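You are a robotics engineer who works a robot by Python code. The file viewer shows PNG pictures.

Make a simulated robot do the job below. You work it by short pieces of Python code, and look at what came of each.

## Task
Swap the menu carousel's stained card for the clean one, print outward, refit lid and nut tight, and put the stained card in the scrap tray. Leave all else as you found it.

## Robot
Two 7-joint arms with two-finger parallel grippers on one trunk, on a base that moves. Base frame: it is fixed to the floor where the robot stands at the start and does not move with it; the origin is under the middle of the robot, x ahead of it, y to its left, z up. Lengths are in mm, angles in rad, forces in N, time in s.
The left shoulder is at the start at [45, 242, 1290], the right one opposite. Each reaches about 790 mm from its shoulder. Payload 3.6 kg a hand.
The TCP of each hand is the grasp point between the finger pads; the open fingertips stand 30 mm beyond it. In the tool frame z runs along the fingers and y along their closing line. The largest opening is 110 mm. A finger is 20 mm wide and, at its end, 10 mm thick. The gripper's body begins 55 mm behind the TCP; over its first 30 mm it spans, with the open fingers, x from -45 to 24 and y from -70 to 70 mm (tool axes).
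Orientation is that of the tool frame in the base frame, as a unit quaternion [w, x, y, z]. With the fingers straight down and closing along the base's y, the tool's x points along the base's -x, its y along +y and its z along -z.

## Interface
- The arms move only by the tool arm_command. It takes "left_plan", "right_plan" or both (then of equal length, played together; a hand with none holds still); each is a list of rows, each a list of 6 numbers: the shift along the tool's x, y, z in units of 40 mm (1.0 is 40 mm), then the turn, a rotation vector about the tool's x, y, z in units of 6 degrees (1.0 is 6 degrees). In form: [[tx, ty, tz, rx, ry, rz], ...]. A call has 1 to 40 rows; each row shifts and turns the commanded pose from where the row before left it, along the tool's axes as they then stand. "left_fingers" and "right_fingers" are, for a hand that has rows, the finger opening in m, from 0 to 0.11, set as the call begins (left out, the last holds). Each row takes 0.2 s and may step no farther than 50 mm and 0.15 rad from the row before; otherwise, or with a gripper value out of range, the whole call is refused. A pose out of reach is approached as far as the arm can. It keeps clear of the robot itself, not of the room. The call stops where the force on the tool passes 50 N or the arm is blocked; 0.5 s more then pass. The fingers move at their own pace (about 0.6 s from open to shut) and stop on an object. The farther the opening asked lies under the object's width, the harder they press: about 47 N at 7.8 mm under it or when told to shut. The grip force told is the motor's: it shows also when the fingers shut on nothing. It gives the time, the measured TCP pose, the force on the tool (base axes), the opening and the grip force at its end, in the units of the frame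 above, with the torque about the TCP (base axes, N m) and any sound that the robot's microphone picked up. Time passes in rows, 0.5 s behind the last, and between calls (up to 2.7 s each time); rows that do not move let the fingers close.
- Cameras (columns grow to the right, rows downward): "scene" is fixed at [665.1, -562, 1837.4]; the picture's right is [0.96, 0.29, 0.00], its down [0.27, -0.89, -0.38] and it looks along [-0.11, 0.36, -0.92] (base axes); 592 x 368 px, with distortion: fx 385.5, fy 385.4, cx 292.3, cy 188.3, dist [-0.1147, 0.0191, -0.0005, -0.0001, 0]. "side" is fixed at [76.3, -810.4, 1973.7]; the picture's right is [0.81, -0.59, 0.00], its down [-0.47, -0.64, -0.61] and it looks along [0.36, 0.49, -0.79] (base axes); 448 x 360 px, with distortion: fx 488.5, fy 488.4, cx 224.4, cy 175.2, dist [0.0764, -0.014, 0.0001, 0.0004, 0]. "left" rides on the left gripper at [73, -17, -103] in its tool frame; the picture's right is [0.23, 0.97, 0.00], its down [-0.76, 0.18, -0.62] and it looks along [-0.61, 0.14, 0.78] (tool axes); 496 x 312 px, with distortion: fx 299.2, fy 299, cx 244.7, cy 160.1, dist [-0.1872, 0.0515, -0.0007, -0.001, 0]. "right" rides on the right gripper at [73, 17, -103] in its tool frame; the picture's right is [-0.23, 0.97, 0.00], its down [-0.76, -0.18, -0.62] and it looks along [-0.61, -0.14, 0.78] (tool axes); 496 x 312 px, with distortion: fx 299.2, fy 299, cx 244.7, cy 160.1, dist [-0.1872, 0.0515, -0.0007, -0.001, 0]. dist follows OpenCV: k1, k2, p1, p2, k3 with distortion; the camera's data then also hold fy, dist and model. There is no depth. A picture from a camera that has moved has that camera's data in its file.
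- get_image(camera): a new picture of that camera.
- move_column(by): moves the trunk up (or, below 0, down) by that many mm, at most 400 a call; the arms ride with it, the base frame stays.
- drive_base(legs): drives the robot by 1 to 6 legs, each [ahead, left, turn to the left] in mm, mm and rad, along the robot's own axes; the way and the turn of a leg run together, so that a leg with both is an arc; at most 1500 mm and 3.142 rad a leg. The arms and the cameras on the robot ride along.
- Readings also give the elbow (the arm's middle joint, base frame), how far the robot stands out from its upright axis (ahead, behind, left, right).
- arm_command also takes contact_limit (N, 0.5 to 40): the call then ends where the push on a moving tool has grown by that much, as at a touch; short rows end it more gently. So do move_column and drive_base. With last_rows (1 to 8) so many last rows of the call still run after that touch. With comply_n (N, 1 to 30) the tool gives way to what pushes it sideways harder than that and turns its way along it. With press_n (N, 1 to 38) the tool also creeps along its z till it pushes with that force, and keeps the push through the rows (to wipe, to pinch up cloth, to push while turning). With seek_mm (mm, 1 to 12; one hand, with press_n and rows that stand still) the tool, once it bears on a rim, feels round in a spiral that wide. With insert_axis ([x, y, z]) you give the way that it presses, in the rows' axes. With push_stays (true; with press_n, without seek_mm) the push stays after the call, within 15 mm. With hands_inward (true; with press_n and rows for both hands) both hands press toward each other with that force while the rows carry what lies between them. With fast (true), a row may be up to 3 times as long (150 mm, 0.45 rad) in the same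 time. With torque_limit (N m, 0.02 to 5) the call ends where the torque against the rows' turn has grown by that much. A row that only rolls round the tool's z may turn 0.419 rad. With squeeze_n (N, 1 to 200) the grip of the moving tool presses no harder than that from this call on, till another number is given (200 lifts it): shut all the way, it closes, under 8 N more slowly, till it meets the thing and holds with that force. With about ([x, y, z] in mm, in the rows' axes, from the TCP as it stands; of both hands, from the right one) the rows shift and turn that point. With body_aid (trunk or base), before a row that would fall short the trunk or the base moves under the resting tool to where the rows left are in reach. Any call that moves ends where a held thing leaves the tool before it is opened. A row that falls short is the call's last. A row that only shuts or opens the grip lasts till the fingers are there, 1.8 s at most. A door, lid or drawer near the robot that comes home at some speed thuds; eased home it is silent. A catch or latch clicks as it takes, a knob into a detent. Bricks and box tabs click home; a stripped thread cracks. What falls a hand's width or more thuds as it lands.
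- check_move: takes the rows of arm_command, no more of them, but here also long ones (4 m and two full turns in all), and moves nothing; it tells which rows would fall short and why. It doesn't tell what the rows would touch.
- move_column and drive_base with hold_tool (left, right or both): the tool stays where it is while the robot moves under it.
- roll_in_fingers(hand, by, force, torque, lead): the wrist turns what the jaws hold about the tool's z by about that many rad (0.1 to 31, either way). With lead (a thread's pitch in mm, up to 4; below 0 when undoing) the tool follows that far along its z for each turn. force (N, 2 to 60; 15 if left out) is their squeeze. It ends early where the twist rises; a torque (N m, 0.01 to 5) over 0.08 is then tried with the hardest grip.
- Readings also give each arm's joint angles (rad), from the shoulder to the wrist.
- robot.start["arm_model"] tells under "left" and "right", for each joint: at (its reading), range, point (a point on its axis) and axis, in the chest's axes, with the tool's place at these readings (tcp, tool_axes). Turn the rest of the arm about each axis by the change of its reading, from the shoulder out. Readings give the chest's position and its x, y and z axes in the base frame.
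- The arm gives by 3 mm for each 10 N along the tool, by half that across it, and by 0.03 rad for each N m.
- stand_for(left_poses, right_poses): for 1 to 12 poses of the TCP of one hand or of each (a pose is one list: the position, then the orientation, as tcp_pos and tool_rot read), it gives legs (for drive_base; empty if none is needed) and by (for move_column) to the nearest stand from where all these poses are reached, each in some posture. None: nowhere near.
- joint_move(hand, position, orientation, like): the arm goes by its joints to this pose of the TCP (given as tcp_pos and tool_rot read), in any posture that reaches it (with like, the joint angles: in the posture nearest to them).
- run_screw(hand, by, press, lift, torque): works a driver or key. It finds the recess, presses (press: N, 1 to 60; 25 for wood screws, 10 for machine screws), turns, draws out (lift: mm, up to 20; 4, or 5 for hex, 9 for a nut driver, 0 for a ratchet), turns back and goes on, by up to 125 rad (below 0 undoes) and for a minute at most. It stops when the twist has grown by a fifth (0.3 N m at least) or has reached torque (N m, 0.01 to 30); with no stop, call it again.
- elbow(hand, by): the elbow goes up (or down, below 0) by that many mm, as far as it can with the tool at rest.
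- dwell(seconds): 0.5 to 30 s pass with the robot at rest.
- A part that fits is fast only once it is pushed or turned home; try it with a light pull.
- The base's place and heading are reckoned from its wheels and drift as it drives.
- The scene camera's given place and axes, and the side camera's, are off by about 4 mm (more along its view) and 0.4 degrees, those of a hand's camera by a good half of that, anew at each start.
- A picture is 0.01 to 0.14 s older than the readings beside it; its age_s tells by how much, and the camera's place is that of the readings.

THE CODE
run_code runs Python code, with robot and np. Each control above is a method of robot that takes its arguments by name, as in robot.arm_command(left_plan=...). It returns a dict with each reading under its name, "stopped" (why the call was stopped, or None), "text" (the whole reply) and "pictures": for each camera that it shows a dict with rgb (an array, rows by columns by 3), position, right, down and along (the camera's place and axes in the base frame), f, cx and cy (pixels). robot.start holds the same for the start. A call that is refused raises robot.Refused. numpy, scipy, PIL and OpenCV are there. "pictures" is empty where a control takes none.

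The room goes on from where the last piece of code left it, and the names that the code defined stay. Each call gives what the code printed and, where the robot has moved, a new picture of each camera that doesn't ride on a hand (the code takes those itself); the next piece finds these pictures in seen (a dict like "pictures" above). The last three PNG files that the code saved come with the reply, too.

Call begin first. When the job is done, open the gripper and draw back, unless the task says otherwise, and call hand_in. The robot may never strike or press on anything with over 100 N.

Request:
begin()

```text
The code runs in /workdir/runs/start0.
time_s: 0.0
left_tcp_pos: [498.6, 24.2, 999.8]
left_tool_rot: [-0.001, 0.0, 1.0, 0.0]
left_ft_force: [0.0, -0.7, 0.7]
left_moment: [0.04, 0.0, 0.0]
left_opening: 110.4
left_grip_force: 0.1
left_joint angles: [1.381, 0.187, -1.504, 1.306, 1.901, -1.841, 1.698]
left_elbow: [347.5, 272.4, 1212.4]
right_tcp_pos: [315.6, -263.9, 1222.7]
right_tool_rot: [0.001, 0.0, 1.0, -0.001]
right_ft_force: [-0.4, 0.0, 0.9]
right_moment: [-0.01, -0.02, 0.0]
right_opening: 109.8
right_grip_force: 0.0
right_joint angles: [-0.33, 2.162, 0.7, 2.306, -1.513, 1.637, -2.635]
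right_elbow: [140.8, -489.0, 1456.6]
trunk travel left (down, up): [-405.0, 358.0]
robot x, y, heading: [0.0, -0.4, -0.001]
stands out: [554.0, 270.0, 336.0, 565.0]
chest position: [26.0, 0.1, 1291.2]
chest axes: [[0.9975, 0.0, -0.0704], [0.0, 1.0, 0.0001], [0.0704, -0.0001, 0.9975]]
at 0 s; pictures: scene, side
```

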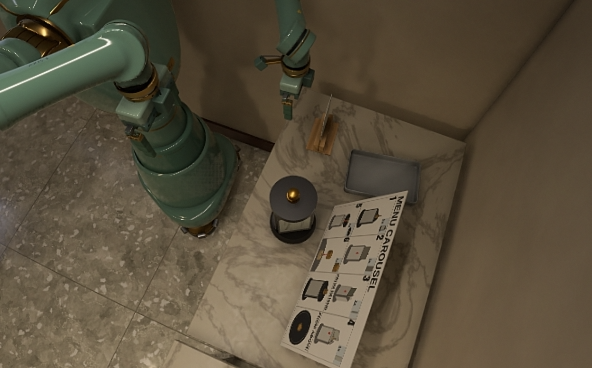

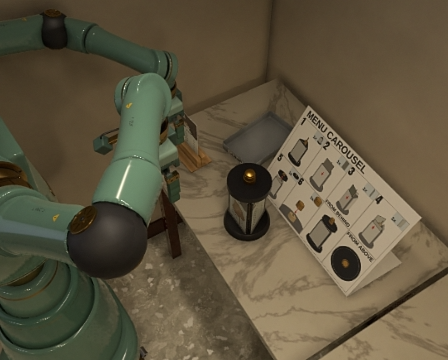

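```python
from PIL import Image
import cv2, json
print(robot.start.keys())
print(robot.start['arm_model'])
def save(name, rgb, s=2, crop=None):
    im=Image.fromarray(rgb)
    if crop: im=im.crop(crop)
    im=im.resize((int(im.width*s),int(im.height*s)),Image.LANCZOS); im.save(name)
P={}
for c in ['scene','side','left','right']:
    r=robot.get_image(camera=c)
    P[c]=r['pictures'][c]
    print(c,{k:v for k,v in P[c].items() if k!='rgb'})
save('a.png',P['scene']['rgb'],4,(240,70,480,368))
save('b.png',P['left']['rgb'],2)
save('c.png',P['right']['rgb'],2)
```

```text
dict_keys(['stopped', 'text', 'time_s', 'left_tcp_pos', 'left_tool_rot', 'left_ft_force', 'left_moment', 'left_opening', 'left_grip_force', 'left_joint angles', 'left_elbow', 'right_tcp_pos', 'right_tool_rot', 'right_ft_force', 'right_moment', 'right_opening', 'right_grip_force', 'right_joint angles', 'right_elbow', 'trunk travel left (down, up)', 'robot x, y, heading', 'stands out', 'chest position', 'chest axes', 'pictures', 'arm_model'])
{'left': {'at': [1.37986, 0.18605, -1.50378, 1.30516, 1.90049, -1.8408, 1.69838], 'range': [[-1.15192, 2.96706], [-0.40143, 2.56563], [-2.56563, 2.56563], [0.03491, 2.51327], [-2.86234, 2.86234], [-2.86234, 2.86234], [-3.00197, 3.00197]], 'point': [[19.4, 173.9, 0.2], [19.4, 241.9, 0.2], [109.7, 259.2, -17.2], [326.1, 271.0, -57.0], [392.4, 201.0, -64.2], [478.6, 25.2, -68.0], [482.5, 25.2, -122.8]], 'axis': [[0.0, -1.0, 0.0001], [0.1894, 0.0001, 0.9819], [-0.965, -0.1849, 0.1861], [-0.1768, -0.0659, -0.982], [-0.4404, 0.8976, 0.0191], [-0.8919, 0.1103, 0.4386], [-0.0702, 0.0002, 0.9975]], 'slides': [False, False, False, False, False, False, False], 'tcp': [492.0, 25.1, -257.5], 'tool_axes': [[-0.9975, -0.0001, -0.0702], [-0.0001, 1.0, -0.0002], [0.0702, -0.0002, -0.9975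]]}, 'right': {'at': [-0.33057, 2.16229, 0.69918, 2.30593, -1.51303, 1.6366, -2.63492], 'range': [[-1.15192, 2.96706], [-0.40143, 2.56563], [-2.56563, 2.56563], [0.03491, 2.51327], [-2.86234, 2.86234], [-2.86234, 2.86234], [-3.00197, 3.00197]], 'point': [[19.4, -173.5, 0.3], [19.4, -241.5, 0.3], [36.3, -319.2, 49.6], [102.0, -490.1, 172.4], [173.6, -425.2, 173.8], [280.2, -264.0, 141.8], [284.1, -264.0, 87.0]], 'axis': [[0.0, -1.0, 0.0001], [-0.946, 0.0001, 0.3242], [0.1807, -0.8301, 0.5275], [-0.4028, 0.4268, 0.8097], [0.5443, 0.8229, -0.163], [-0.384, 0.7572, -0.5284], [0.0702, 0.0, -0.9975]], 'slides': [False, False, False, False, False, False, False], 'tcp': [293.5, -264.0, -47.7], 'tool_axes': [[-0.9975, 0.0, -0.0702], [0.0, 1.0, 0.0], [0.0702, 0.0, -0.9975]]}}
scene {'position': array([ 665.1, -562. , 1837.4]), 'right': array([0.957 , 0.2901, 0.    ]), 'down': array([ 0.2682, -0.885 , -0.3806]), 'along': array([-0.1104,  0.3642, -0.9247]), 'f': 385.5, 'cx': 292.3, 'cy': 188.3, 'fy': 385.4, 'dist': array([-1.147e-01,  1.910e-02, -5.000e-04, -1.000e-04,  0.000e+00]), 'model': 'radial', 'age_s': 0.049}
side {'position': array([  76.3, -810.4, 1973.7]), 'right': array([ 0.8076, -0.5898,  0.    ]), 'down': array([-0.4681, -0.6409, -0.6084]), 'along': array([ 0.3588,  0.4913, -0.7937]), 'f': 488.5, 'cx': 224.4, 'cy': 175.2, 'fy': 488.4, 'dist': array([ 0.0764, -0.014 ,  0.0001,  0.0004,  0.    ]), 'model': 'radial', 'age_s': 0.028}
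left {'position': array([ 425.5,    7.1, 1101.5]), 'right': array([-2.254e-01,  9.742e-01,  3.000e-04]), 'down': array([0.7615, 0.176 , 0.6238]), 'along': array([ 0.6077,  0.1409, -0.7816]), 'f': 299.2, 'cx': 244.7, 'cy': 160.1, 'fy': 299.0, 'dist': array([-0.1872,  0.0515, -0.0007, -0.001 ,  0.    ]), 'model': 'radial', 'age_s': 0.046}
right {'position': array([ 241.9, -248.1, 1326.6]), 'right': array([ 0.2292,  0.9734, -0.001 ]), 'down': array([ 0.7619, -0.1788,  0.6226]), 'along': array([ 0.6058, -0.1434, -0.7826]), 'f': 299.2, 'cx': 244.7, 'cy': 160.1, 'fy': 299.0, 'dist': array([-0.1872,  0.0515, -0.0007, -0.001 ,  0.    ]), 'model': 'radial', 'age_s': 0.03}
at 0 s; pictures: a.png, b.png, c.png
```

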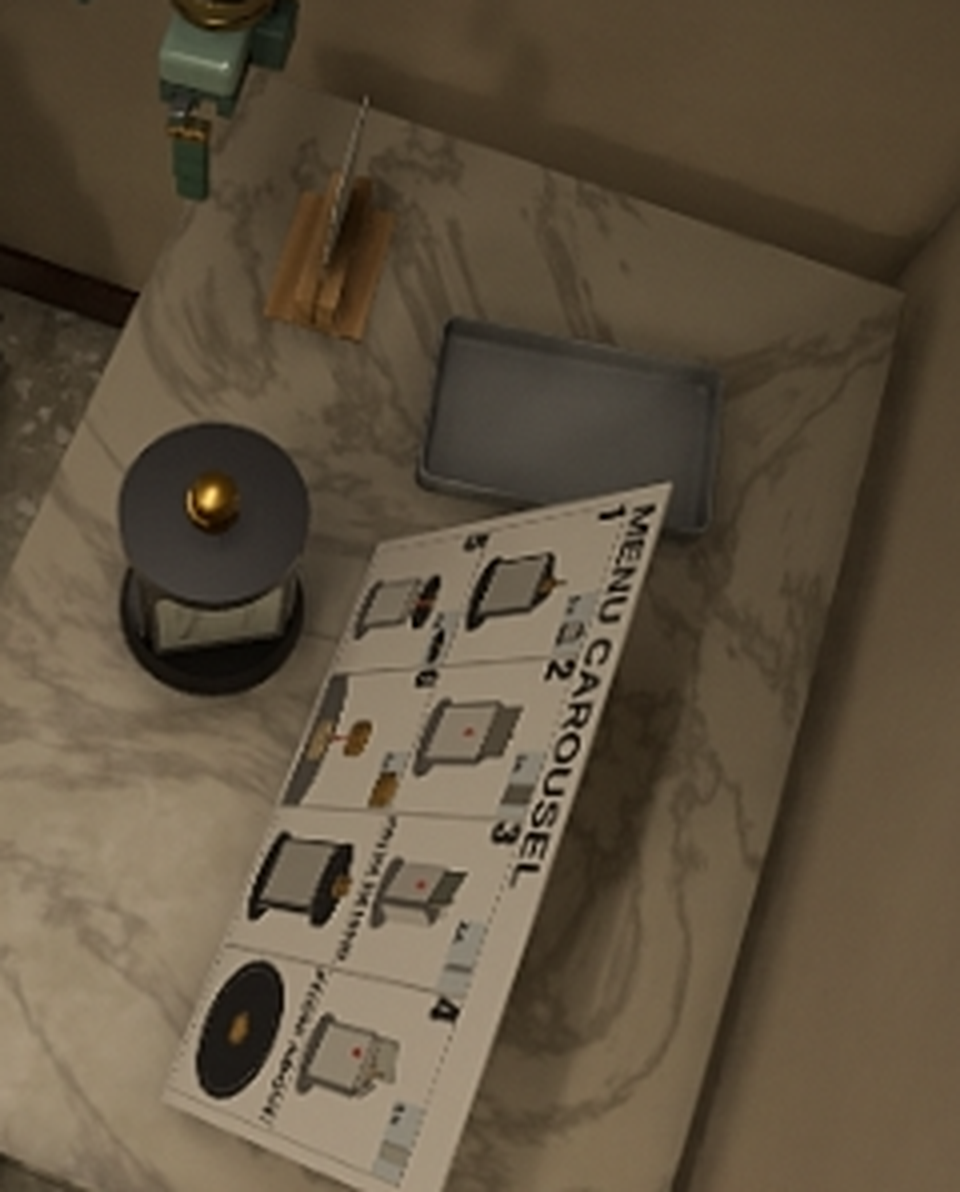

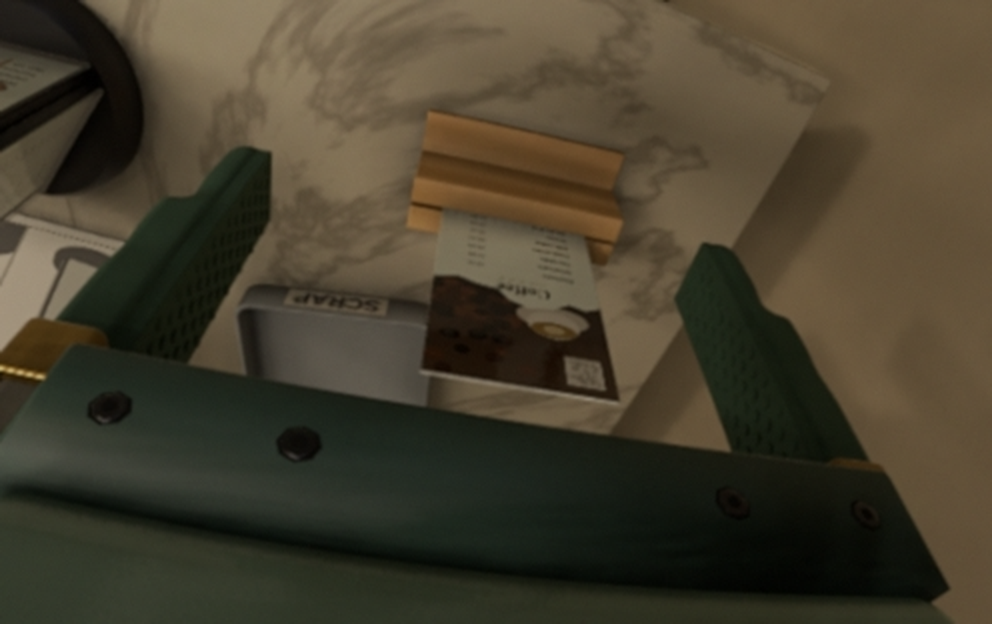

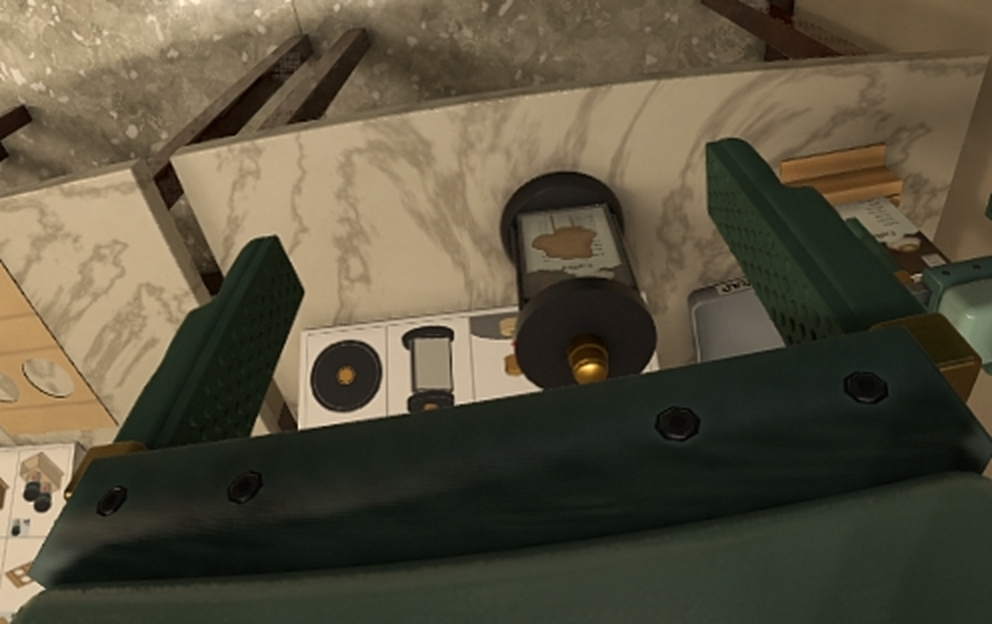

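```python
from scipy.spatial.transform import Rotation as Rot
def Rq(q): return Rot.from_quat([q[1],q[2],q[3],q[0]]).as_matrix()
def qR(R):
    q=Rot.from_matrix(R).as_quat(); return [float(q[3]),float(q[0]),float(q[1]),float(q[2])]
def Kof(p): return np.array([[p['f'],0,p['cx']],[0,p['fy'],p['cy']],[0,0,1.]])
def Rc(p): return np.array([p['right'],p['down'],p['along']])
def ray(p,u,v):
    x=cv2.undistortPointsIter(np.array([[[u,v]]],float),Kof(p),np.array(p['dist'],float),None,None,(3,100,1e-9))[0,0]
    d=Rc(p).T@np.array([x[0],x[1],1.]); return np.array(p['position'],float),d/np.linalg.norm(d)
def proj(p,X):
    X=np.atleast_2d(np.array(X,float)); Xc=(X-p['position'])@Rc(p).T
    uv,_=cv2.projectPoints(Xc,np.zeros(3),np.zeros(3),Kof(p),np.array(p['dist'],float)); return uv[:,0]
def onz(p,u,v,z):
    o,d=ray(p,u,v); return o+d*(z-o[2])/d[2]
def tri(obs):
    A=np.zeros((3,3));b=np.zeros(3)
    rs=[ray(*o) for o in obs]
    for o,d in rs:
        M=np.eye(3)-np.outer(d,d);A+=M;b+=M@o
    X=np.linalg.solve(A,b)
    return X,[round(float(np.linalg.norm(np.cross(X-o,d))),1) for o,d in rs]
np.set_printoptions(precision=2,suppress=True,linewidth=150)
print('nut',tri([(P['scene'],240+213/4,70+497/4),(P['side'],249.5,174.5),(P['right'],589/2,362/2)]))
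print('lid',tri([(P['scene'],240+213/4,70+510/4),(P['side'],249.5,181),(P['right'],586/2,335/2)]))
print('holder corner',tri([(P['scene'],240+266/4,70+317/4),(P['left'],429/2,112/2),(P['right'],781/2,159/2)]))
print('card top R',tri([(P['scene'],240+326/4,70+265/4),(P['left'],421/2,372/2)]))
print('card top L',tri([(P['scene'],240+367/4,70+97/4),(P['left'],619/2,401/2)]))
save('a.png',P['side']['rgb'],4,(160,80,440,320))
save('b.png',P['right']['rgb'],6,(230,70,350,200))
```

```text
nut (array([ 569.76, -241.27,  987.32]), [0.5, 6.1, 6.5])
lid (array([ 569.7 , -239.53,  957.27]), [1.5, 7.2, 7.8])
holder corner (array([542.56,  -1.52, 762.83]), [3.0, 4.1, 4.9])
card top R (array([594.27,   0.51, 907.26]), [22.1, 22.1])
card top L (array([581.04,  97.18, 939.23]), [1.6, 1.6])
at 0 s; pictures: a.png, b.png
```

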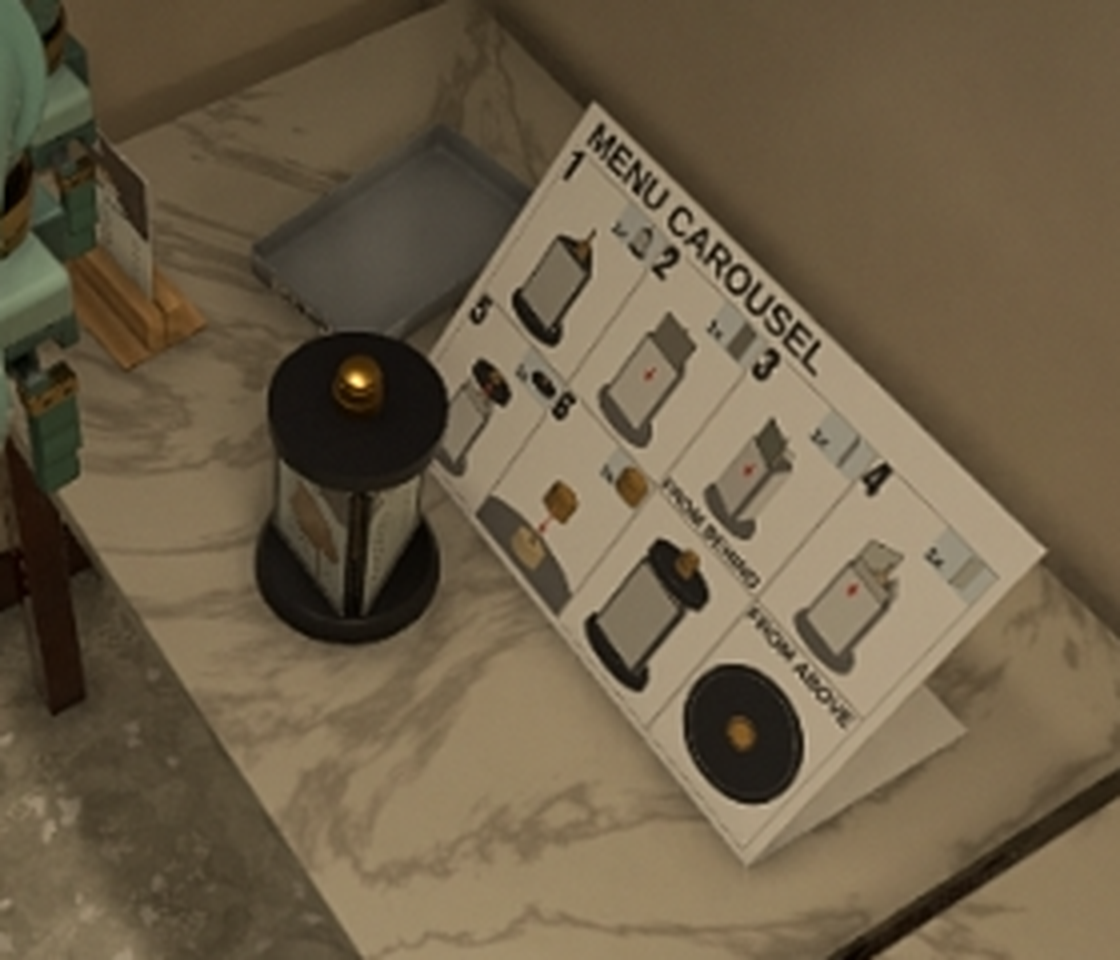

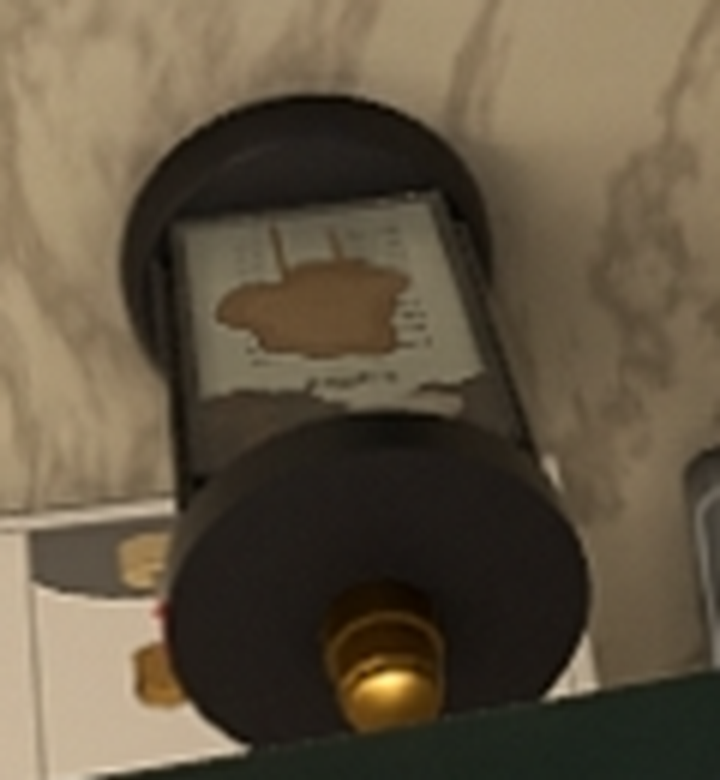

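```python
def sc(x,y): return (P['scene'],240+x/4,70+y/4)
def sd(x,y): return (P['side'],160+x/4,80+y/4)
print(tri([sc(670,483),sd(592,101)]),tri([sc(163,1101),sd(748,866)]),tri([sc(452,321),sd(255,245)]),tri([sc(360,341),sd(205,325)]),tri([sc(266,317),sd(130,367)]),tri([sc(326,265),sd(148,177)]), tri([sc(722,370),sd(440,128)]))
S=dict(robot.start)
def upd(r):
    global S
    for k,v in r.items():
        if k!='pictures': S[k]=v
    return r
def pose(h): return np.array(S[h+'_tcp_pos'],float),Rq(S[h+'_tool_rot'])
def rows_to(p0,R0,p1,R1,step=40,astep=0.12,n=None):
    rv=Rot.from_matrix(R0.T@R1).as_rotvec()
    if n is None: n=max(1,int(np.ceil(max(np.linalg.norm(p1-p0)/step,np.linalg.norm(rv)/astep))))
    rows=[];R=R0.copy();d=(p1-p0)/n;dR=Rot.from_rotvec(rv/n).as_matrix()
    for i in range(n):
        rows.append([float(x) for x in list(R.T@d/40)+list(np.degrees(rv/n)/6)]);R=R@dR
    return rows
def brief(r,h):
    print(h,'t',r.get('time_s'),'pos',r.get(h+'_tcp_pos'),'rot',r.get(h+'_tool_rot'),'F',r.get(h+'_ft_force'),'M',r.get(h+'_moment'),'open',r.get(h+'_opening'),'grip',r.get(h+'_grip_force'),'stop',r.get('stopped'))
    ex=[l for l in r['text'].split('\n') if not any(l.startswith(k) for k in ['time_s','left_','right_','trunk travel','robot x','stands out','chest '])]
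    if ex: print('   ',' | '.join(ex))
def goto(h,p,R=None,fing=None,step=40,astep=0.12,hold=0,quiet=False,**kw):
    p0,R0=pose(h)
    if R is None: R=R0
    rows=rows_to(p0,R0,np.array(p,float),R,step,astep)+[[0]*6]*hold
    a={h+'_plan':rows}
    if fing is not None: a[h+'_fingers']=fing/1000
    r=upd(robot.arm_command(**a,**kw))
    if not quiet: brief(r,h)
    return r
def chk(h,p,R):
    p0,R0=pose(h); r=robot.check_move(**{h+'_plan':rows_to(p0,R0,np.array(p,float),R)}); print(r['text'])
def Rz(a): return Rot.from_euler('z',a,degrees=True).as_matrix()
def Ry(a): return Rot.from_euler('y',a,degrees=True).as_matrix()
def Rx(a): return Rot.from_euler('x',a,degrees=True).as_matrix()
RD=np.diag([-1.,1,-1])
def img(c):
    r=robot.get_image(camera=c); return r['pictures'][c]
R1=Ry(-25)@RD
print(R1)
chk('right',[560,-330,1130],R1)
```

```text
(array([ 819.53, -176.54, 1040.94]), [2.1, 2.1]) (array([ 637.65, -574.14,  781.98]), [0.1, 0.1]) (array([681.  ,  17.88, 809.42]), [2.7, 2.7]) (array([617.28,  -1.79, 775.49]), [2.1, 2.1]) (array([542.82,  -7.24, 783.7 ]), [2.0, 2.0]) (array([580.83, -23.86, 960.9 ]), [27.5, 27.5]) (array([889.3 ,  42.36, 797.89]), [0.7, 0.7])
[[-0.91  0.    0.42]
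 [ 0.    1.    0.  ]
 [-0.42  0.   -0.91]]
every row is in reach
at 0 s; pictures: scene, side
```

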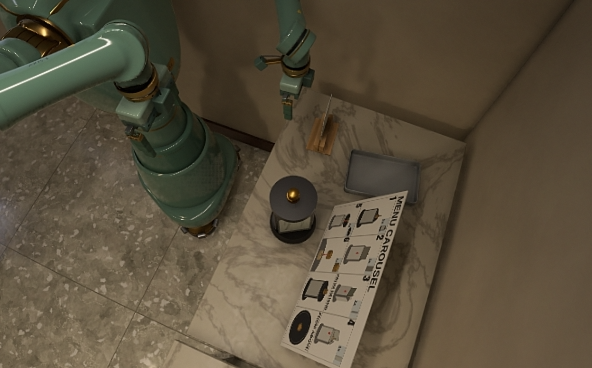

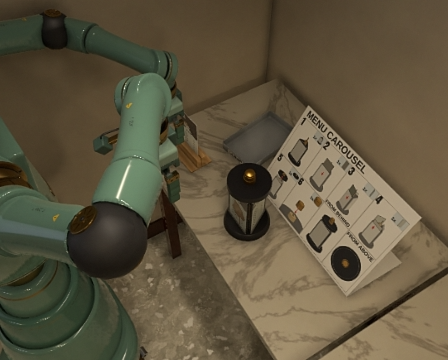

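```python
goto('right',[560,-330,1130],R1)
p=img('right');P['r1']=p
save('a.png',p['rgb'][::-1,::-1].copy(),3)
```

```text
right t 2.0 pos [558.8, -330.2, 1127.8] rot [0.212, -0.001, 0.977, 0.0] F [0.8, 0.1, -0.1] M [-0.01, -0.01, 0.01] open 109.8 grip 0.1 stop None
    right joints allow a turn about the tool's z of: [5.585, -0.349]
at 2 s; pictures: scene, side, a.png
```

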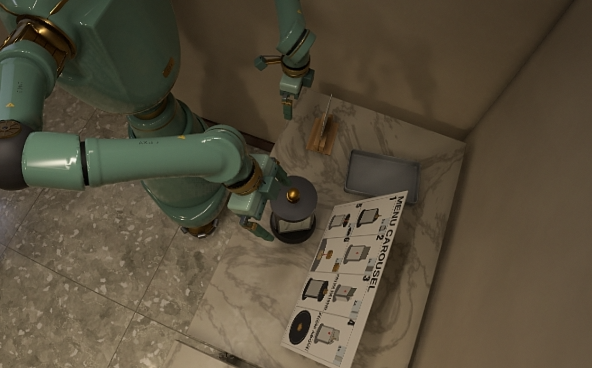

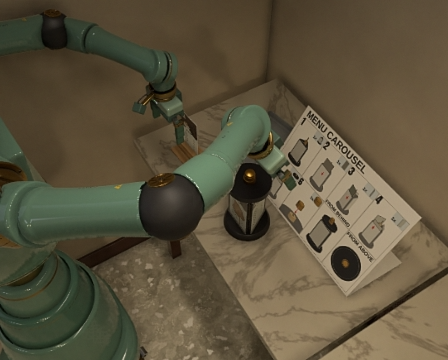

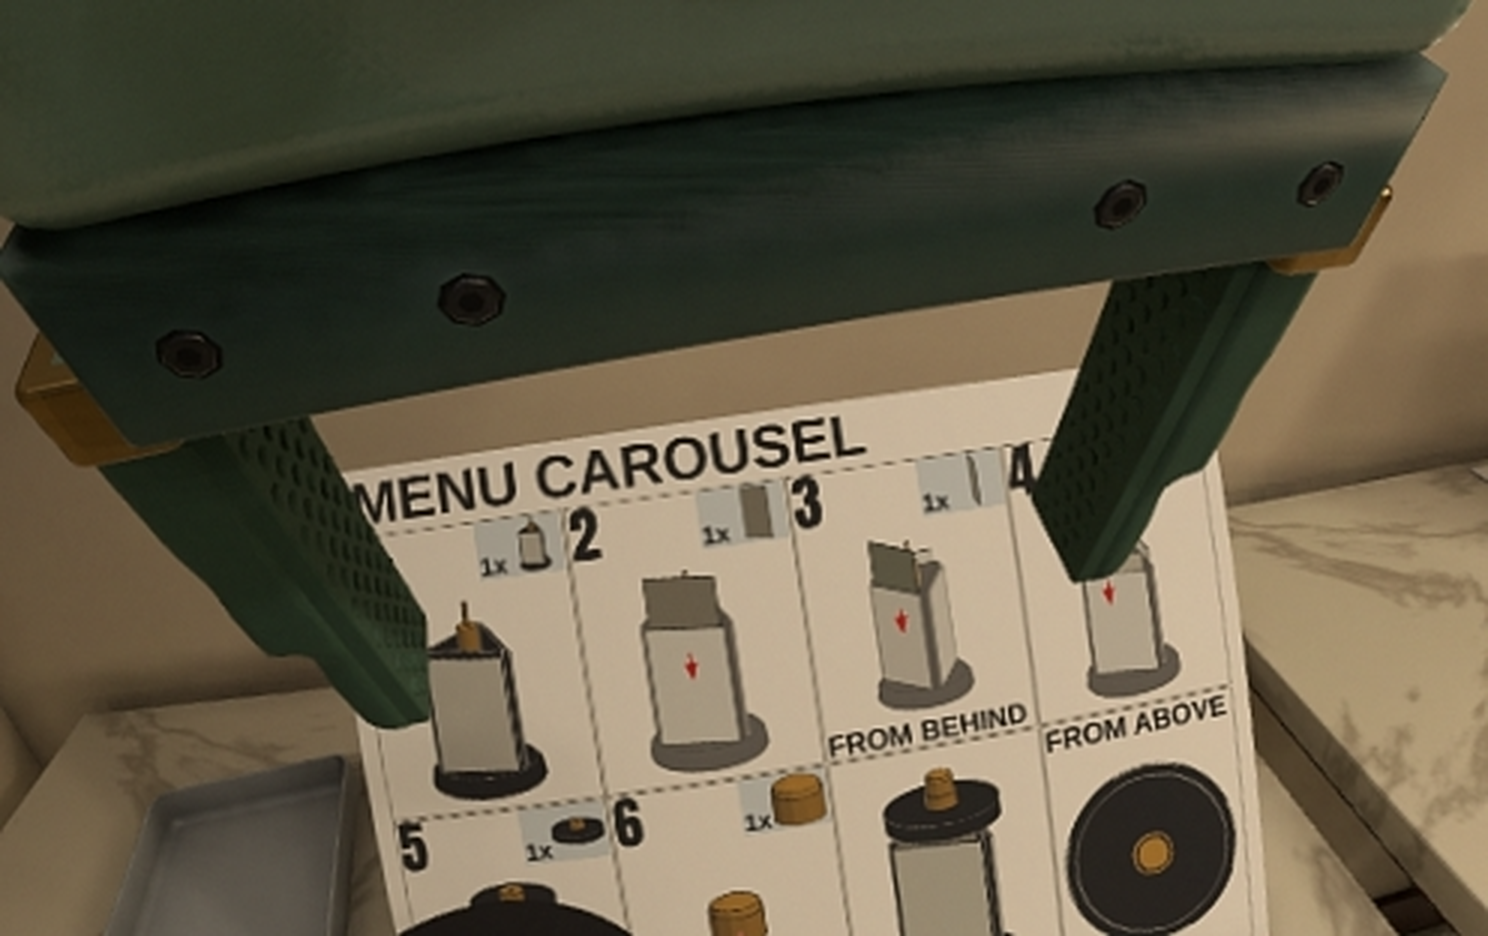

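```python
goto('right',[650,-350,1060],Rz(15)@Ry(-10)@RD)
p=img('right');P['r2']=p
save('a.png',p['rgb'][::-1,::-1].copy(),4,(60,110,440,312))
```

```text
right t 2.9 pos [595.4, -338.5, 1102.0] rot [0.167, -0.052, 0.984, 0.008] F [-1.1, -0.1, 0.3] M [0.01, -0.01, -0.01] open 109.8 grip 0.0 stop None
    right hand out of reach, approached as far as the arm can: row 2 (row 2: joint 7 at its end (1 is at the shoulder); short by 11.0 mm and 0.035 rad) | right joints allow a turn about the tool's z of: [5.934, 0.0]
at 3 s; pictures: scene, side, a.png
```

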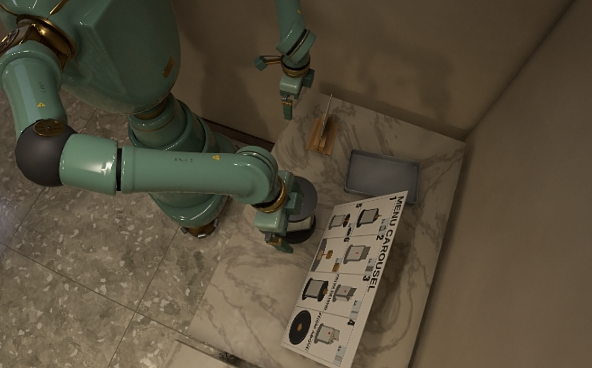

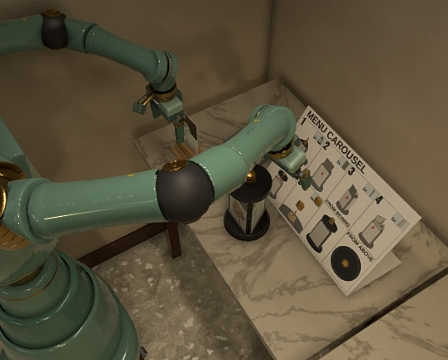

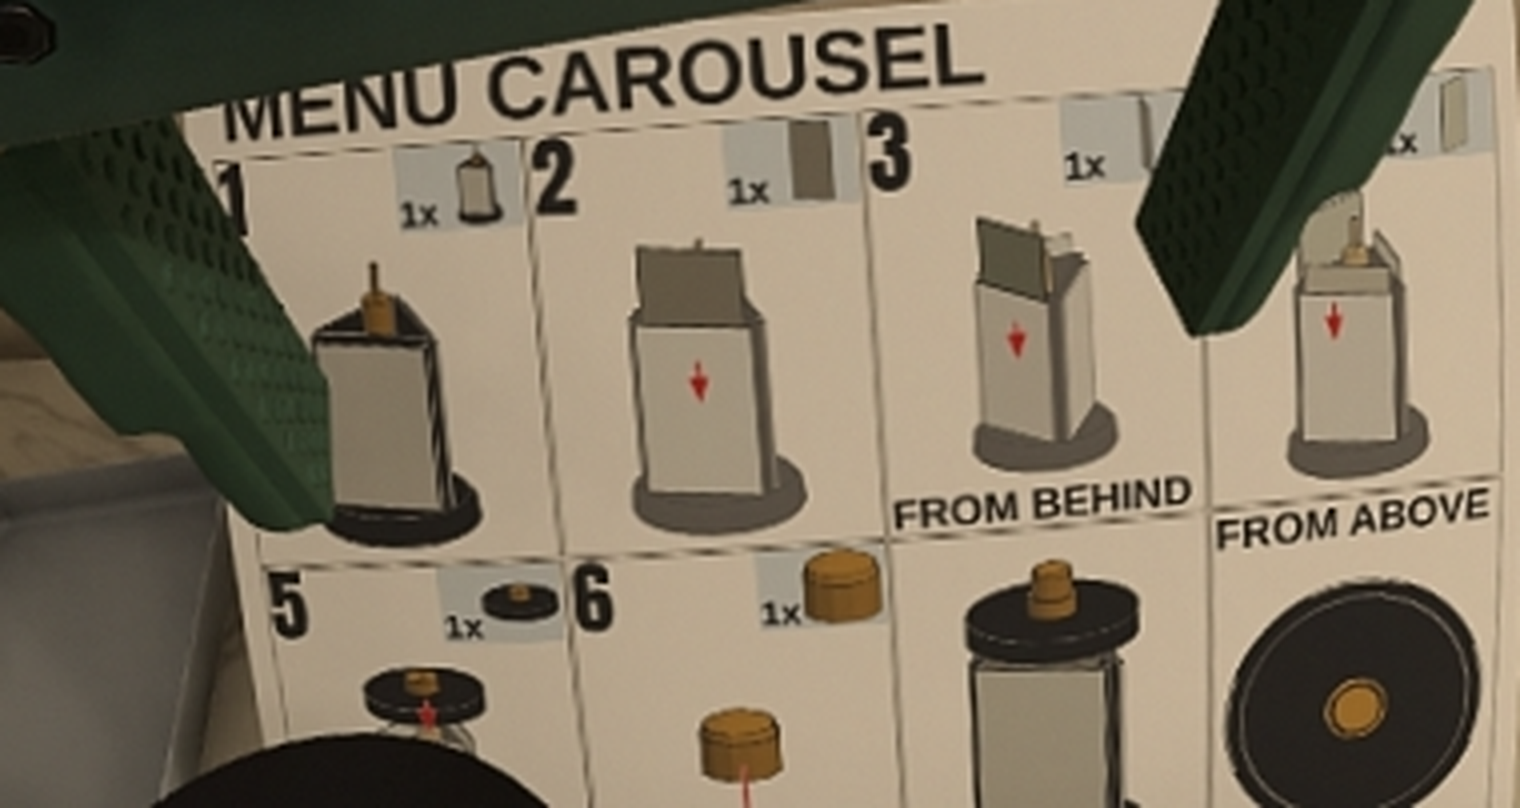

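```python
goto('right',[640,-370,1050],Rz(-8)@RD)
p=img('right');P['r3']=p
save('a.png',p['rgb'][::-1,::-1].copy(),3)
AM=robot.start['arm_model']
def fk(h,q,chest=None,full=False):
    m=AM[h]
    if chest is None: chest=(np.array(S['chest position']),np.array(S['chest axes']).T)
    R=np.eye(3);t=np.zeros(3);pts=[]
    for i in range(7):
        a=np.array(m['axis'][i]);a/=np.linalg.norm(a);c=np.array(m['point'][i])
        pts.append(chest[0]+chest[1]@(R@c+t))
        Ri=Rot.from_rotvec(a*(q[i]-m['at'][i])).as_matrix()
        t=R@(c-Ri@c)+t;R=R@Ri
    p=chest[0]+chest[1]@(R@np.array(m['tcp'])+t); Rt=chest[1]@R@np.array(m['tool_axes']).T
    return (p,Rt,pts) if full else (p,Rt)
print(S['right_joint angles'],fk('right',S['right_joint angles']),pose('right'),S['chest position'])
```

```text
right t 3.5 pos [596.8, -339.7, 1101.0] rot [0.164, -0.047, 0.985, 0.005] F [0.1, 0.4, 0.2] M [-0.02, -0.01, 0.01] open 109.8 grip 0.1 stop None
    right hand out of reach, approached as far as the arm can: row 1 (row 1: joint 7 at its end (1 is at the shoulder); short by 18.0 mm and 0.105 rad) | right joints allow a turn about the tool's z of: [5.934, 0.0]
[-1.066, 2.407, 0.805, 1.375, -1.571, 1.052, -3.012] (array([ 597.39, -339.09, 1101.71]), array([[-0.94, -0.1 ,  0.32],
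       [-0.09,  1.  ,  0.02],
       [-0.33, -0.01, -0.95]])) (array([ 596.8, -339.7, 1101. ]), array([[-0.94, -0.09,  0.32],
       [-0.09,  1.  ,  0.03],
       [-0.32, -0.01, -0.95]])) [26.1, -0.0, 1289.2]
at 3 s; pictures: scene, side, a.png
```

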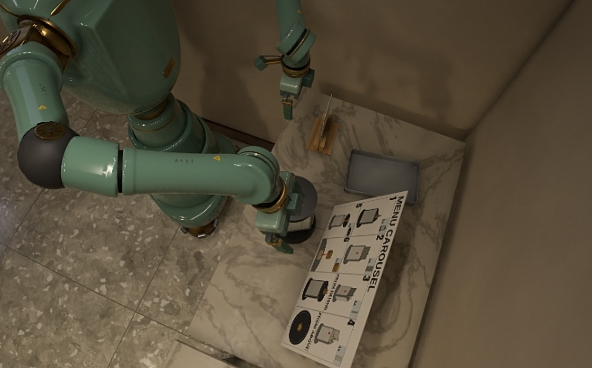

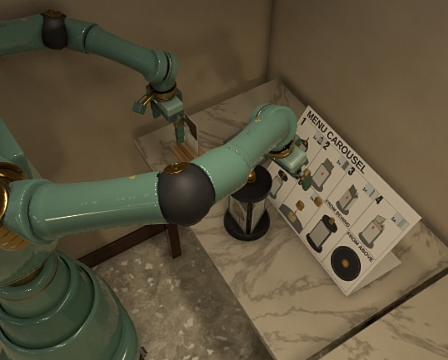

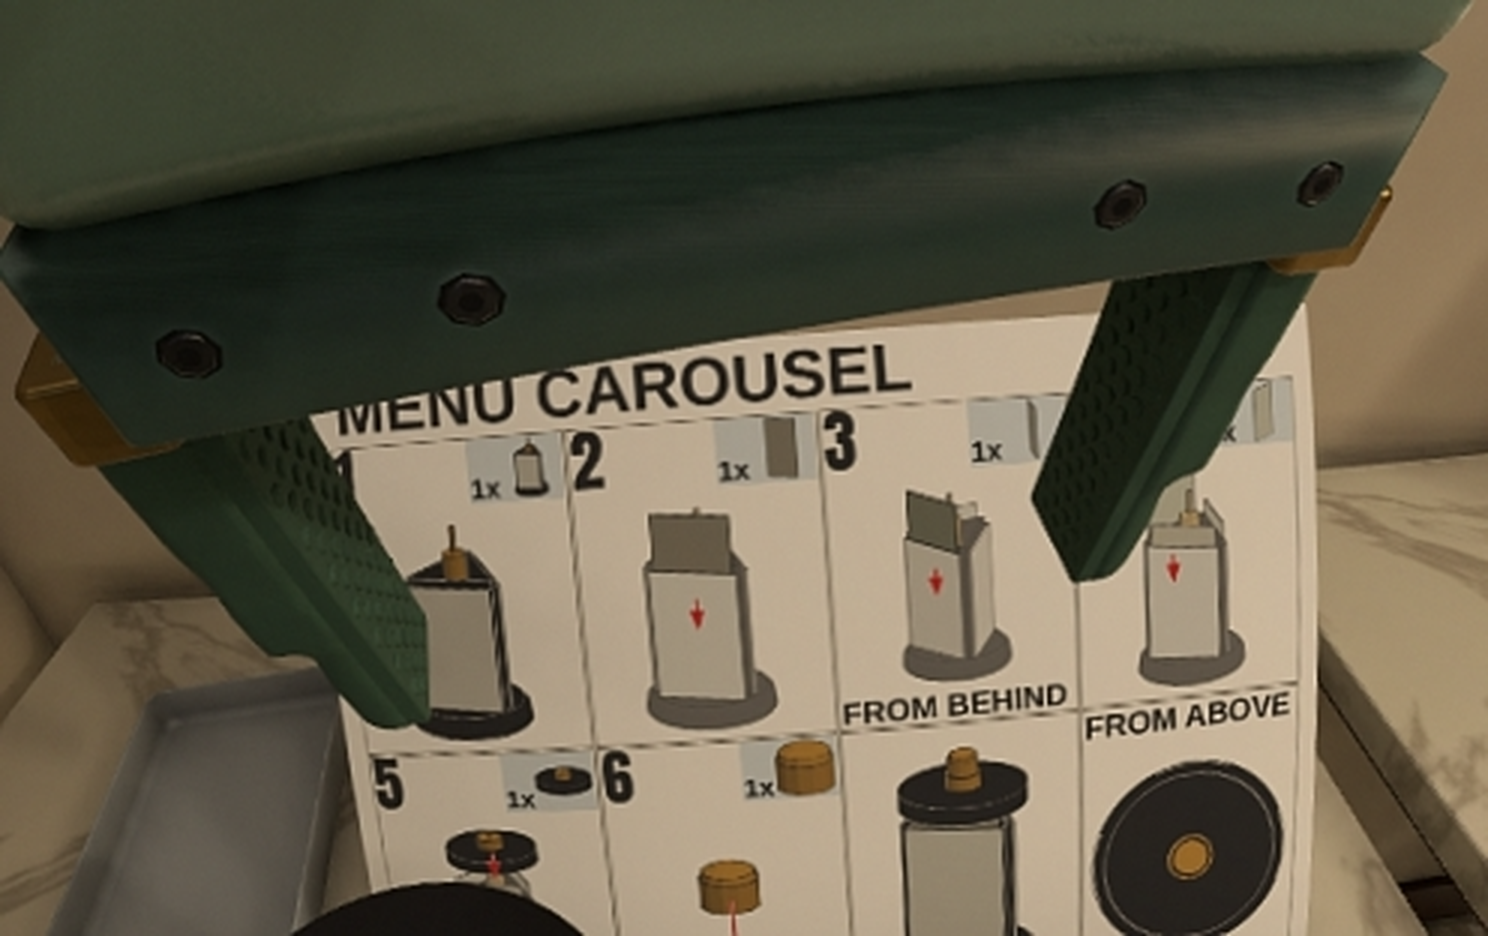

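```python
from scipy.optimize import least_squares
def ik(h,p,R,q0,chest=None,w=0.02,ref=None):
    lo,hi=np.array(AM[h]['range']).T
    mid=(lo+hi)/2 if ref is None else np.array(ref)
    def f(q):
        pp,RR=fk(h,q,chest)
        return np.r_[(pp-p)/10,Rot.from_matrix(RR.T@R).as_rotvec()*30,w*(q-mid)/(hi-lo)*6]
    s=least_squares(f,np.clip(q0,lo+1e-3,hi-1e-3),bounds=(lo,hi),max_nfev=60)
    return s.x,np.linalg.norm(s.fun[:6]),np.min(np.minimum(s.x-lo,hi-s.x))
rng=np.random.default_rng(0)
def iks(h,p,R,n=20,chest=None):
    lo,hi=np.array(AM[h]['range']).T;out=[]
    for i in range(n):
        q,e,m=ik(h,np.array(p,float),R,rng.uniform(lo,hi),chest,w=0.2)
        if e<0.2 and not any(np.linalg.norm(q-o)<0.3 for o in out):
            out.append(q);print(h,q,'margin %.2f'%m,'elbow',fk(h,q,chest,True)[2][3])
    return out
iks('right',[570,-241,990],RD);print()
iks('right',[570,-241,990],Rz(90)@RD);print()
iks('left',[570,-241,990],RD);print()
```

```text
right [ 0.92 -0.19  0.31  1.15  1.78  2.5   1.94] margin 0.21 elbow [ 294.84 -191.86 1104.82]
right [ 1.82 -0.4   2.38  1.15 -1.77 -1.18 -0.2 ] margin 0.00 elbow [ 339.51 -138.09 1321.04]
right [ 1.18  0.49 -1.05  1.15 -2.73  2.02  3.  ] margin 0.00 elbow [ 308.82 -365.53 1171.86]
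right [ 1.6   0.53 -1.88  1.15 -1.9   1.49 -2.96] margin 0.04 elbow [ 328.26 -374.95 1266.43]
right [ 1.14  0.47 -0.98  1.15  1.72 -2.07  1.21] margin 0.79 elbow [ 307.1  -361.02 1163.56]
right [ 1.83 -0.4   2.38  1.15  0.72  1.18  2.3 ] margin 0.00 elbow [ 339.48 -138.07 1321.26]

right [ 1.83 -0.4   2.38  1.15  0.72  1.18  0.73] margin 0.00 elbow [ 339.45 -138.04 1321.42]
right [ 1.47  0.55 -1.63  1.15 -2.14  1.65  1.69] margin 0.72 elbow [ 322.34 -379.48 1237.6 ]
right [ 0.91  0.15 -0.25  1.15  1.31 -2.52 -0.39] margin 0.34 elbow [ 294.21 -281.43 1101.61]
right [ 0.89 -0.09  0.15  1.15  1.92  2.56  0.43] margin 0.30 elbow [ 293.4  -216.85 1097.93]
at 3 s; pictures: none, as the robot has not moved
```

```python
goto('right',[430,-330,1220],Ry(-15)@RD)
q,e,m=ik('right',np.array([430,-330,1200.]),RD,np.array([1.14,0.47,-0.98,1.15,1.72,-2.07,1.21]),w=0.2);print(q,e,m,fk('right',q,None,True)[2][3])
r=upd(robot.joint_move(hand='right',position=[430,-330,1200],orientation=qR(RD),like=[float(x) for x in q]));brief(r,'right');print(S['right_joint angles'],S['right_elbow'],S['chest position'])
```

```text
right t 5.2 pos [431.8, -330.0, 1219.9] rot [0.133, -0.002, 0.991, 0.001] F [0.4, -0.5, 0.4] M [0.02, 0.01, 0.01] open 109.8 grip 0.0 stop None
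    right joints allow a turn about the tool's z of: [5.934, -0.175]
[ 1.73  1.09 -1.36  1.85  2.55 -2.32  1.64] 0.016793218223955835 0.3119357893744099 [ 213.74 -505.4  1310.9 ]
right t 10.6 pos [430.3, -330.1, 1199.4] rot [0.002, -0.002, 1.0, 0.001] F [-0.3, -0.2, -0.5] M [-0.01, 0.01, -0.01] open 109.8 grip 0.0 stop None
[1.794, 1.098, -1.422, 1.854, 2.553, -2.29, 1.611] [210.0, -502.6, 1316.5] [25.0, -0.9, 1286.6]
at 11 s; pictures: scene, side
```

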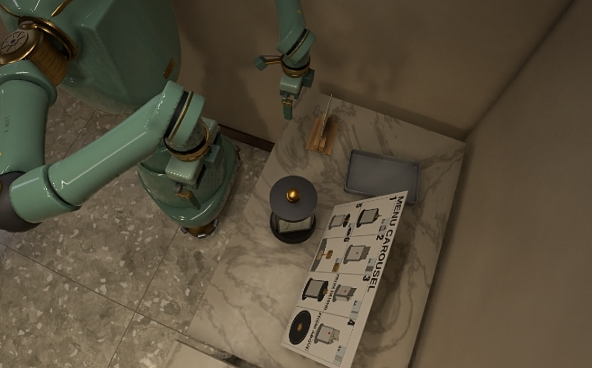

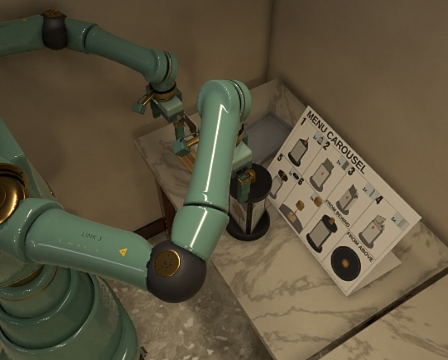

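```python
goto('right',[600,-400,1080],RD)
p=img('right');P['r4']=p
save('a.png',p['rgb'][::-1,::-1].copy(),3)
goto('right',[545,-241,1060],RD)
p=img('right');P['r5']=p
save('b.png',p['rgb'][::-1,::-1].copy(),3)
goto('right',[480,-241,1020],RD)
p=img('right');P['r6']=p
save('c.png',p['rgb'][::-1,::-1].copy(),3)
print(S['right_joint angles'])
```

```text
right t 12.3 pos [598.2, -400.8, 1080.1] rot [-0.003, 0.001, 1.0, -0.002] F [-0.1, -1.0, 0.6] M [-0.01, 0.0, 0.02] open 109.8 grip 0.0 stop None
    right joints allow a turn about the tool's z of: [2.269, -3.84]
right t 13.8 pos [545.7, -240.1, 1058.7] rot [-0.001, 0.002, 1.0, -0.002] F [0.0, 0.2, -0.1] M [0.02, -0.01, 0.0] open 109.8 grip 0.1 stop None
    right joints allow a turn about the tool's z of: [1.745, -4.712]
right t 14.7 pos [481.1, -243.5, 1021.2] rot [0.003, 0.001, 1.0, 0.004] F [0.7, -1.1, -0.8] M [0.01, 0.0, -0.03] open 109.8 grip 0.0 stop None
    right joints allow a turn about the tool's z of: [1.571, -4.887]
[1.346, 0.808, -1.391, 1.707, 1.963, -1.883, 1.485]
at 15 s; pictures: scene, side, a.png, b.png, c.png
```

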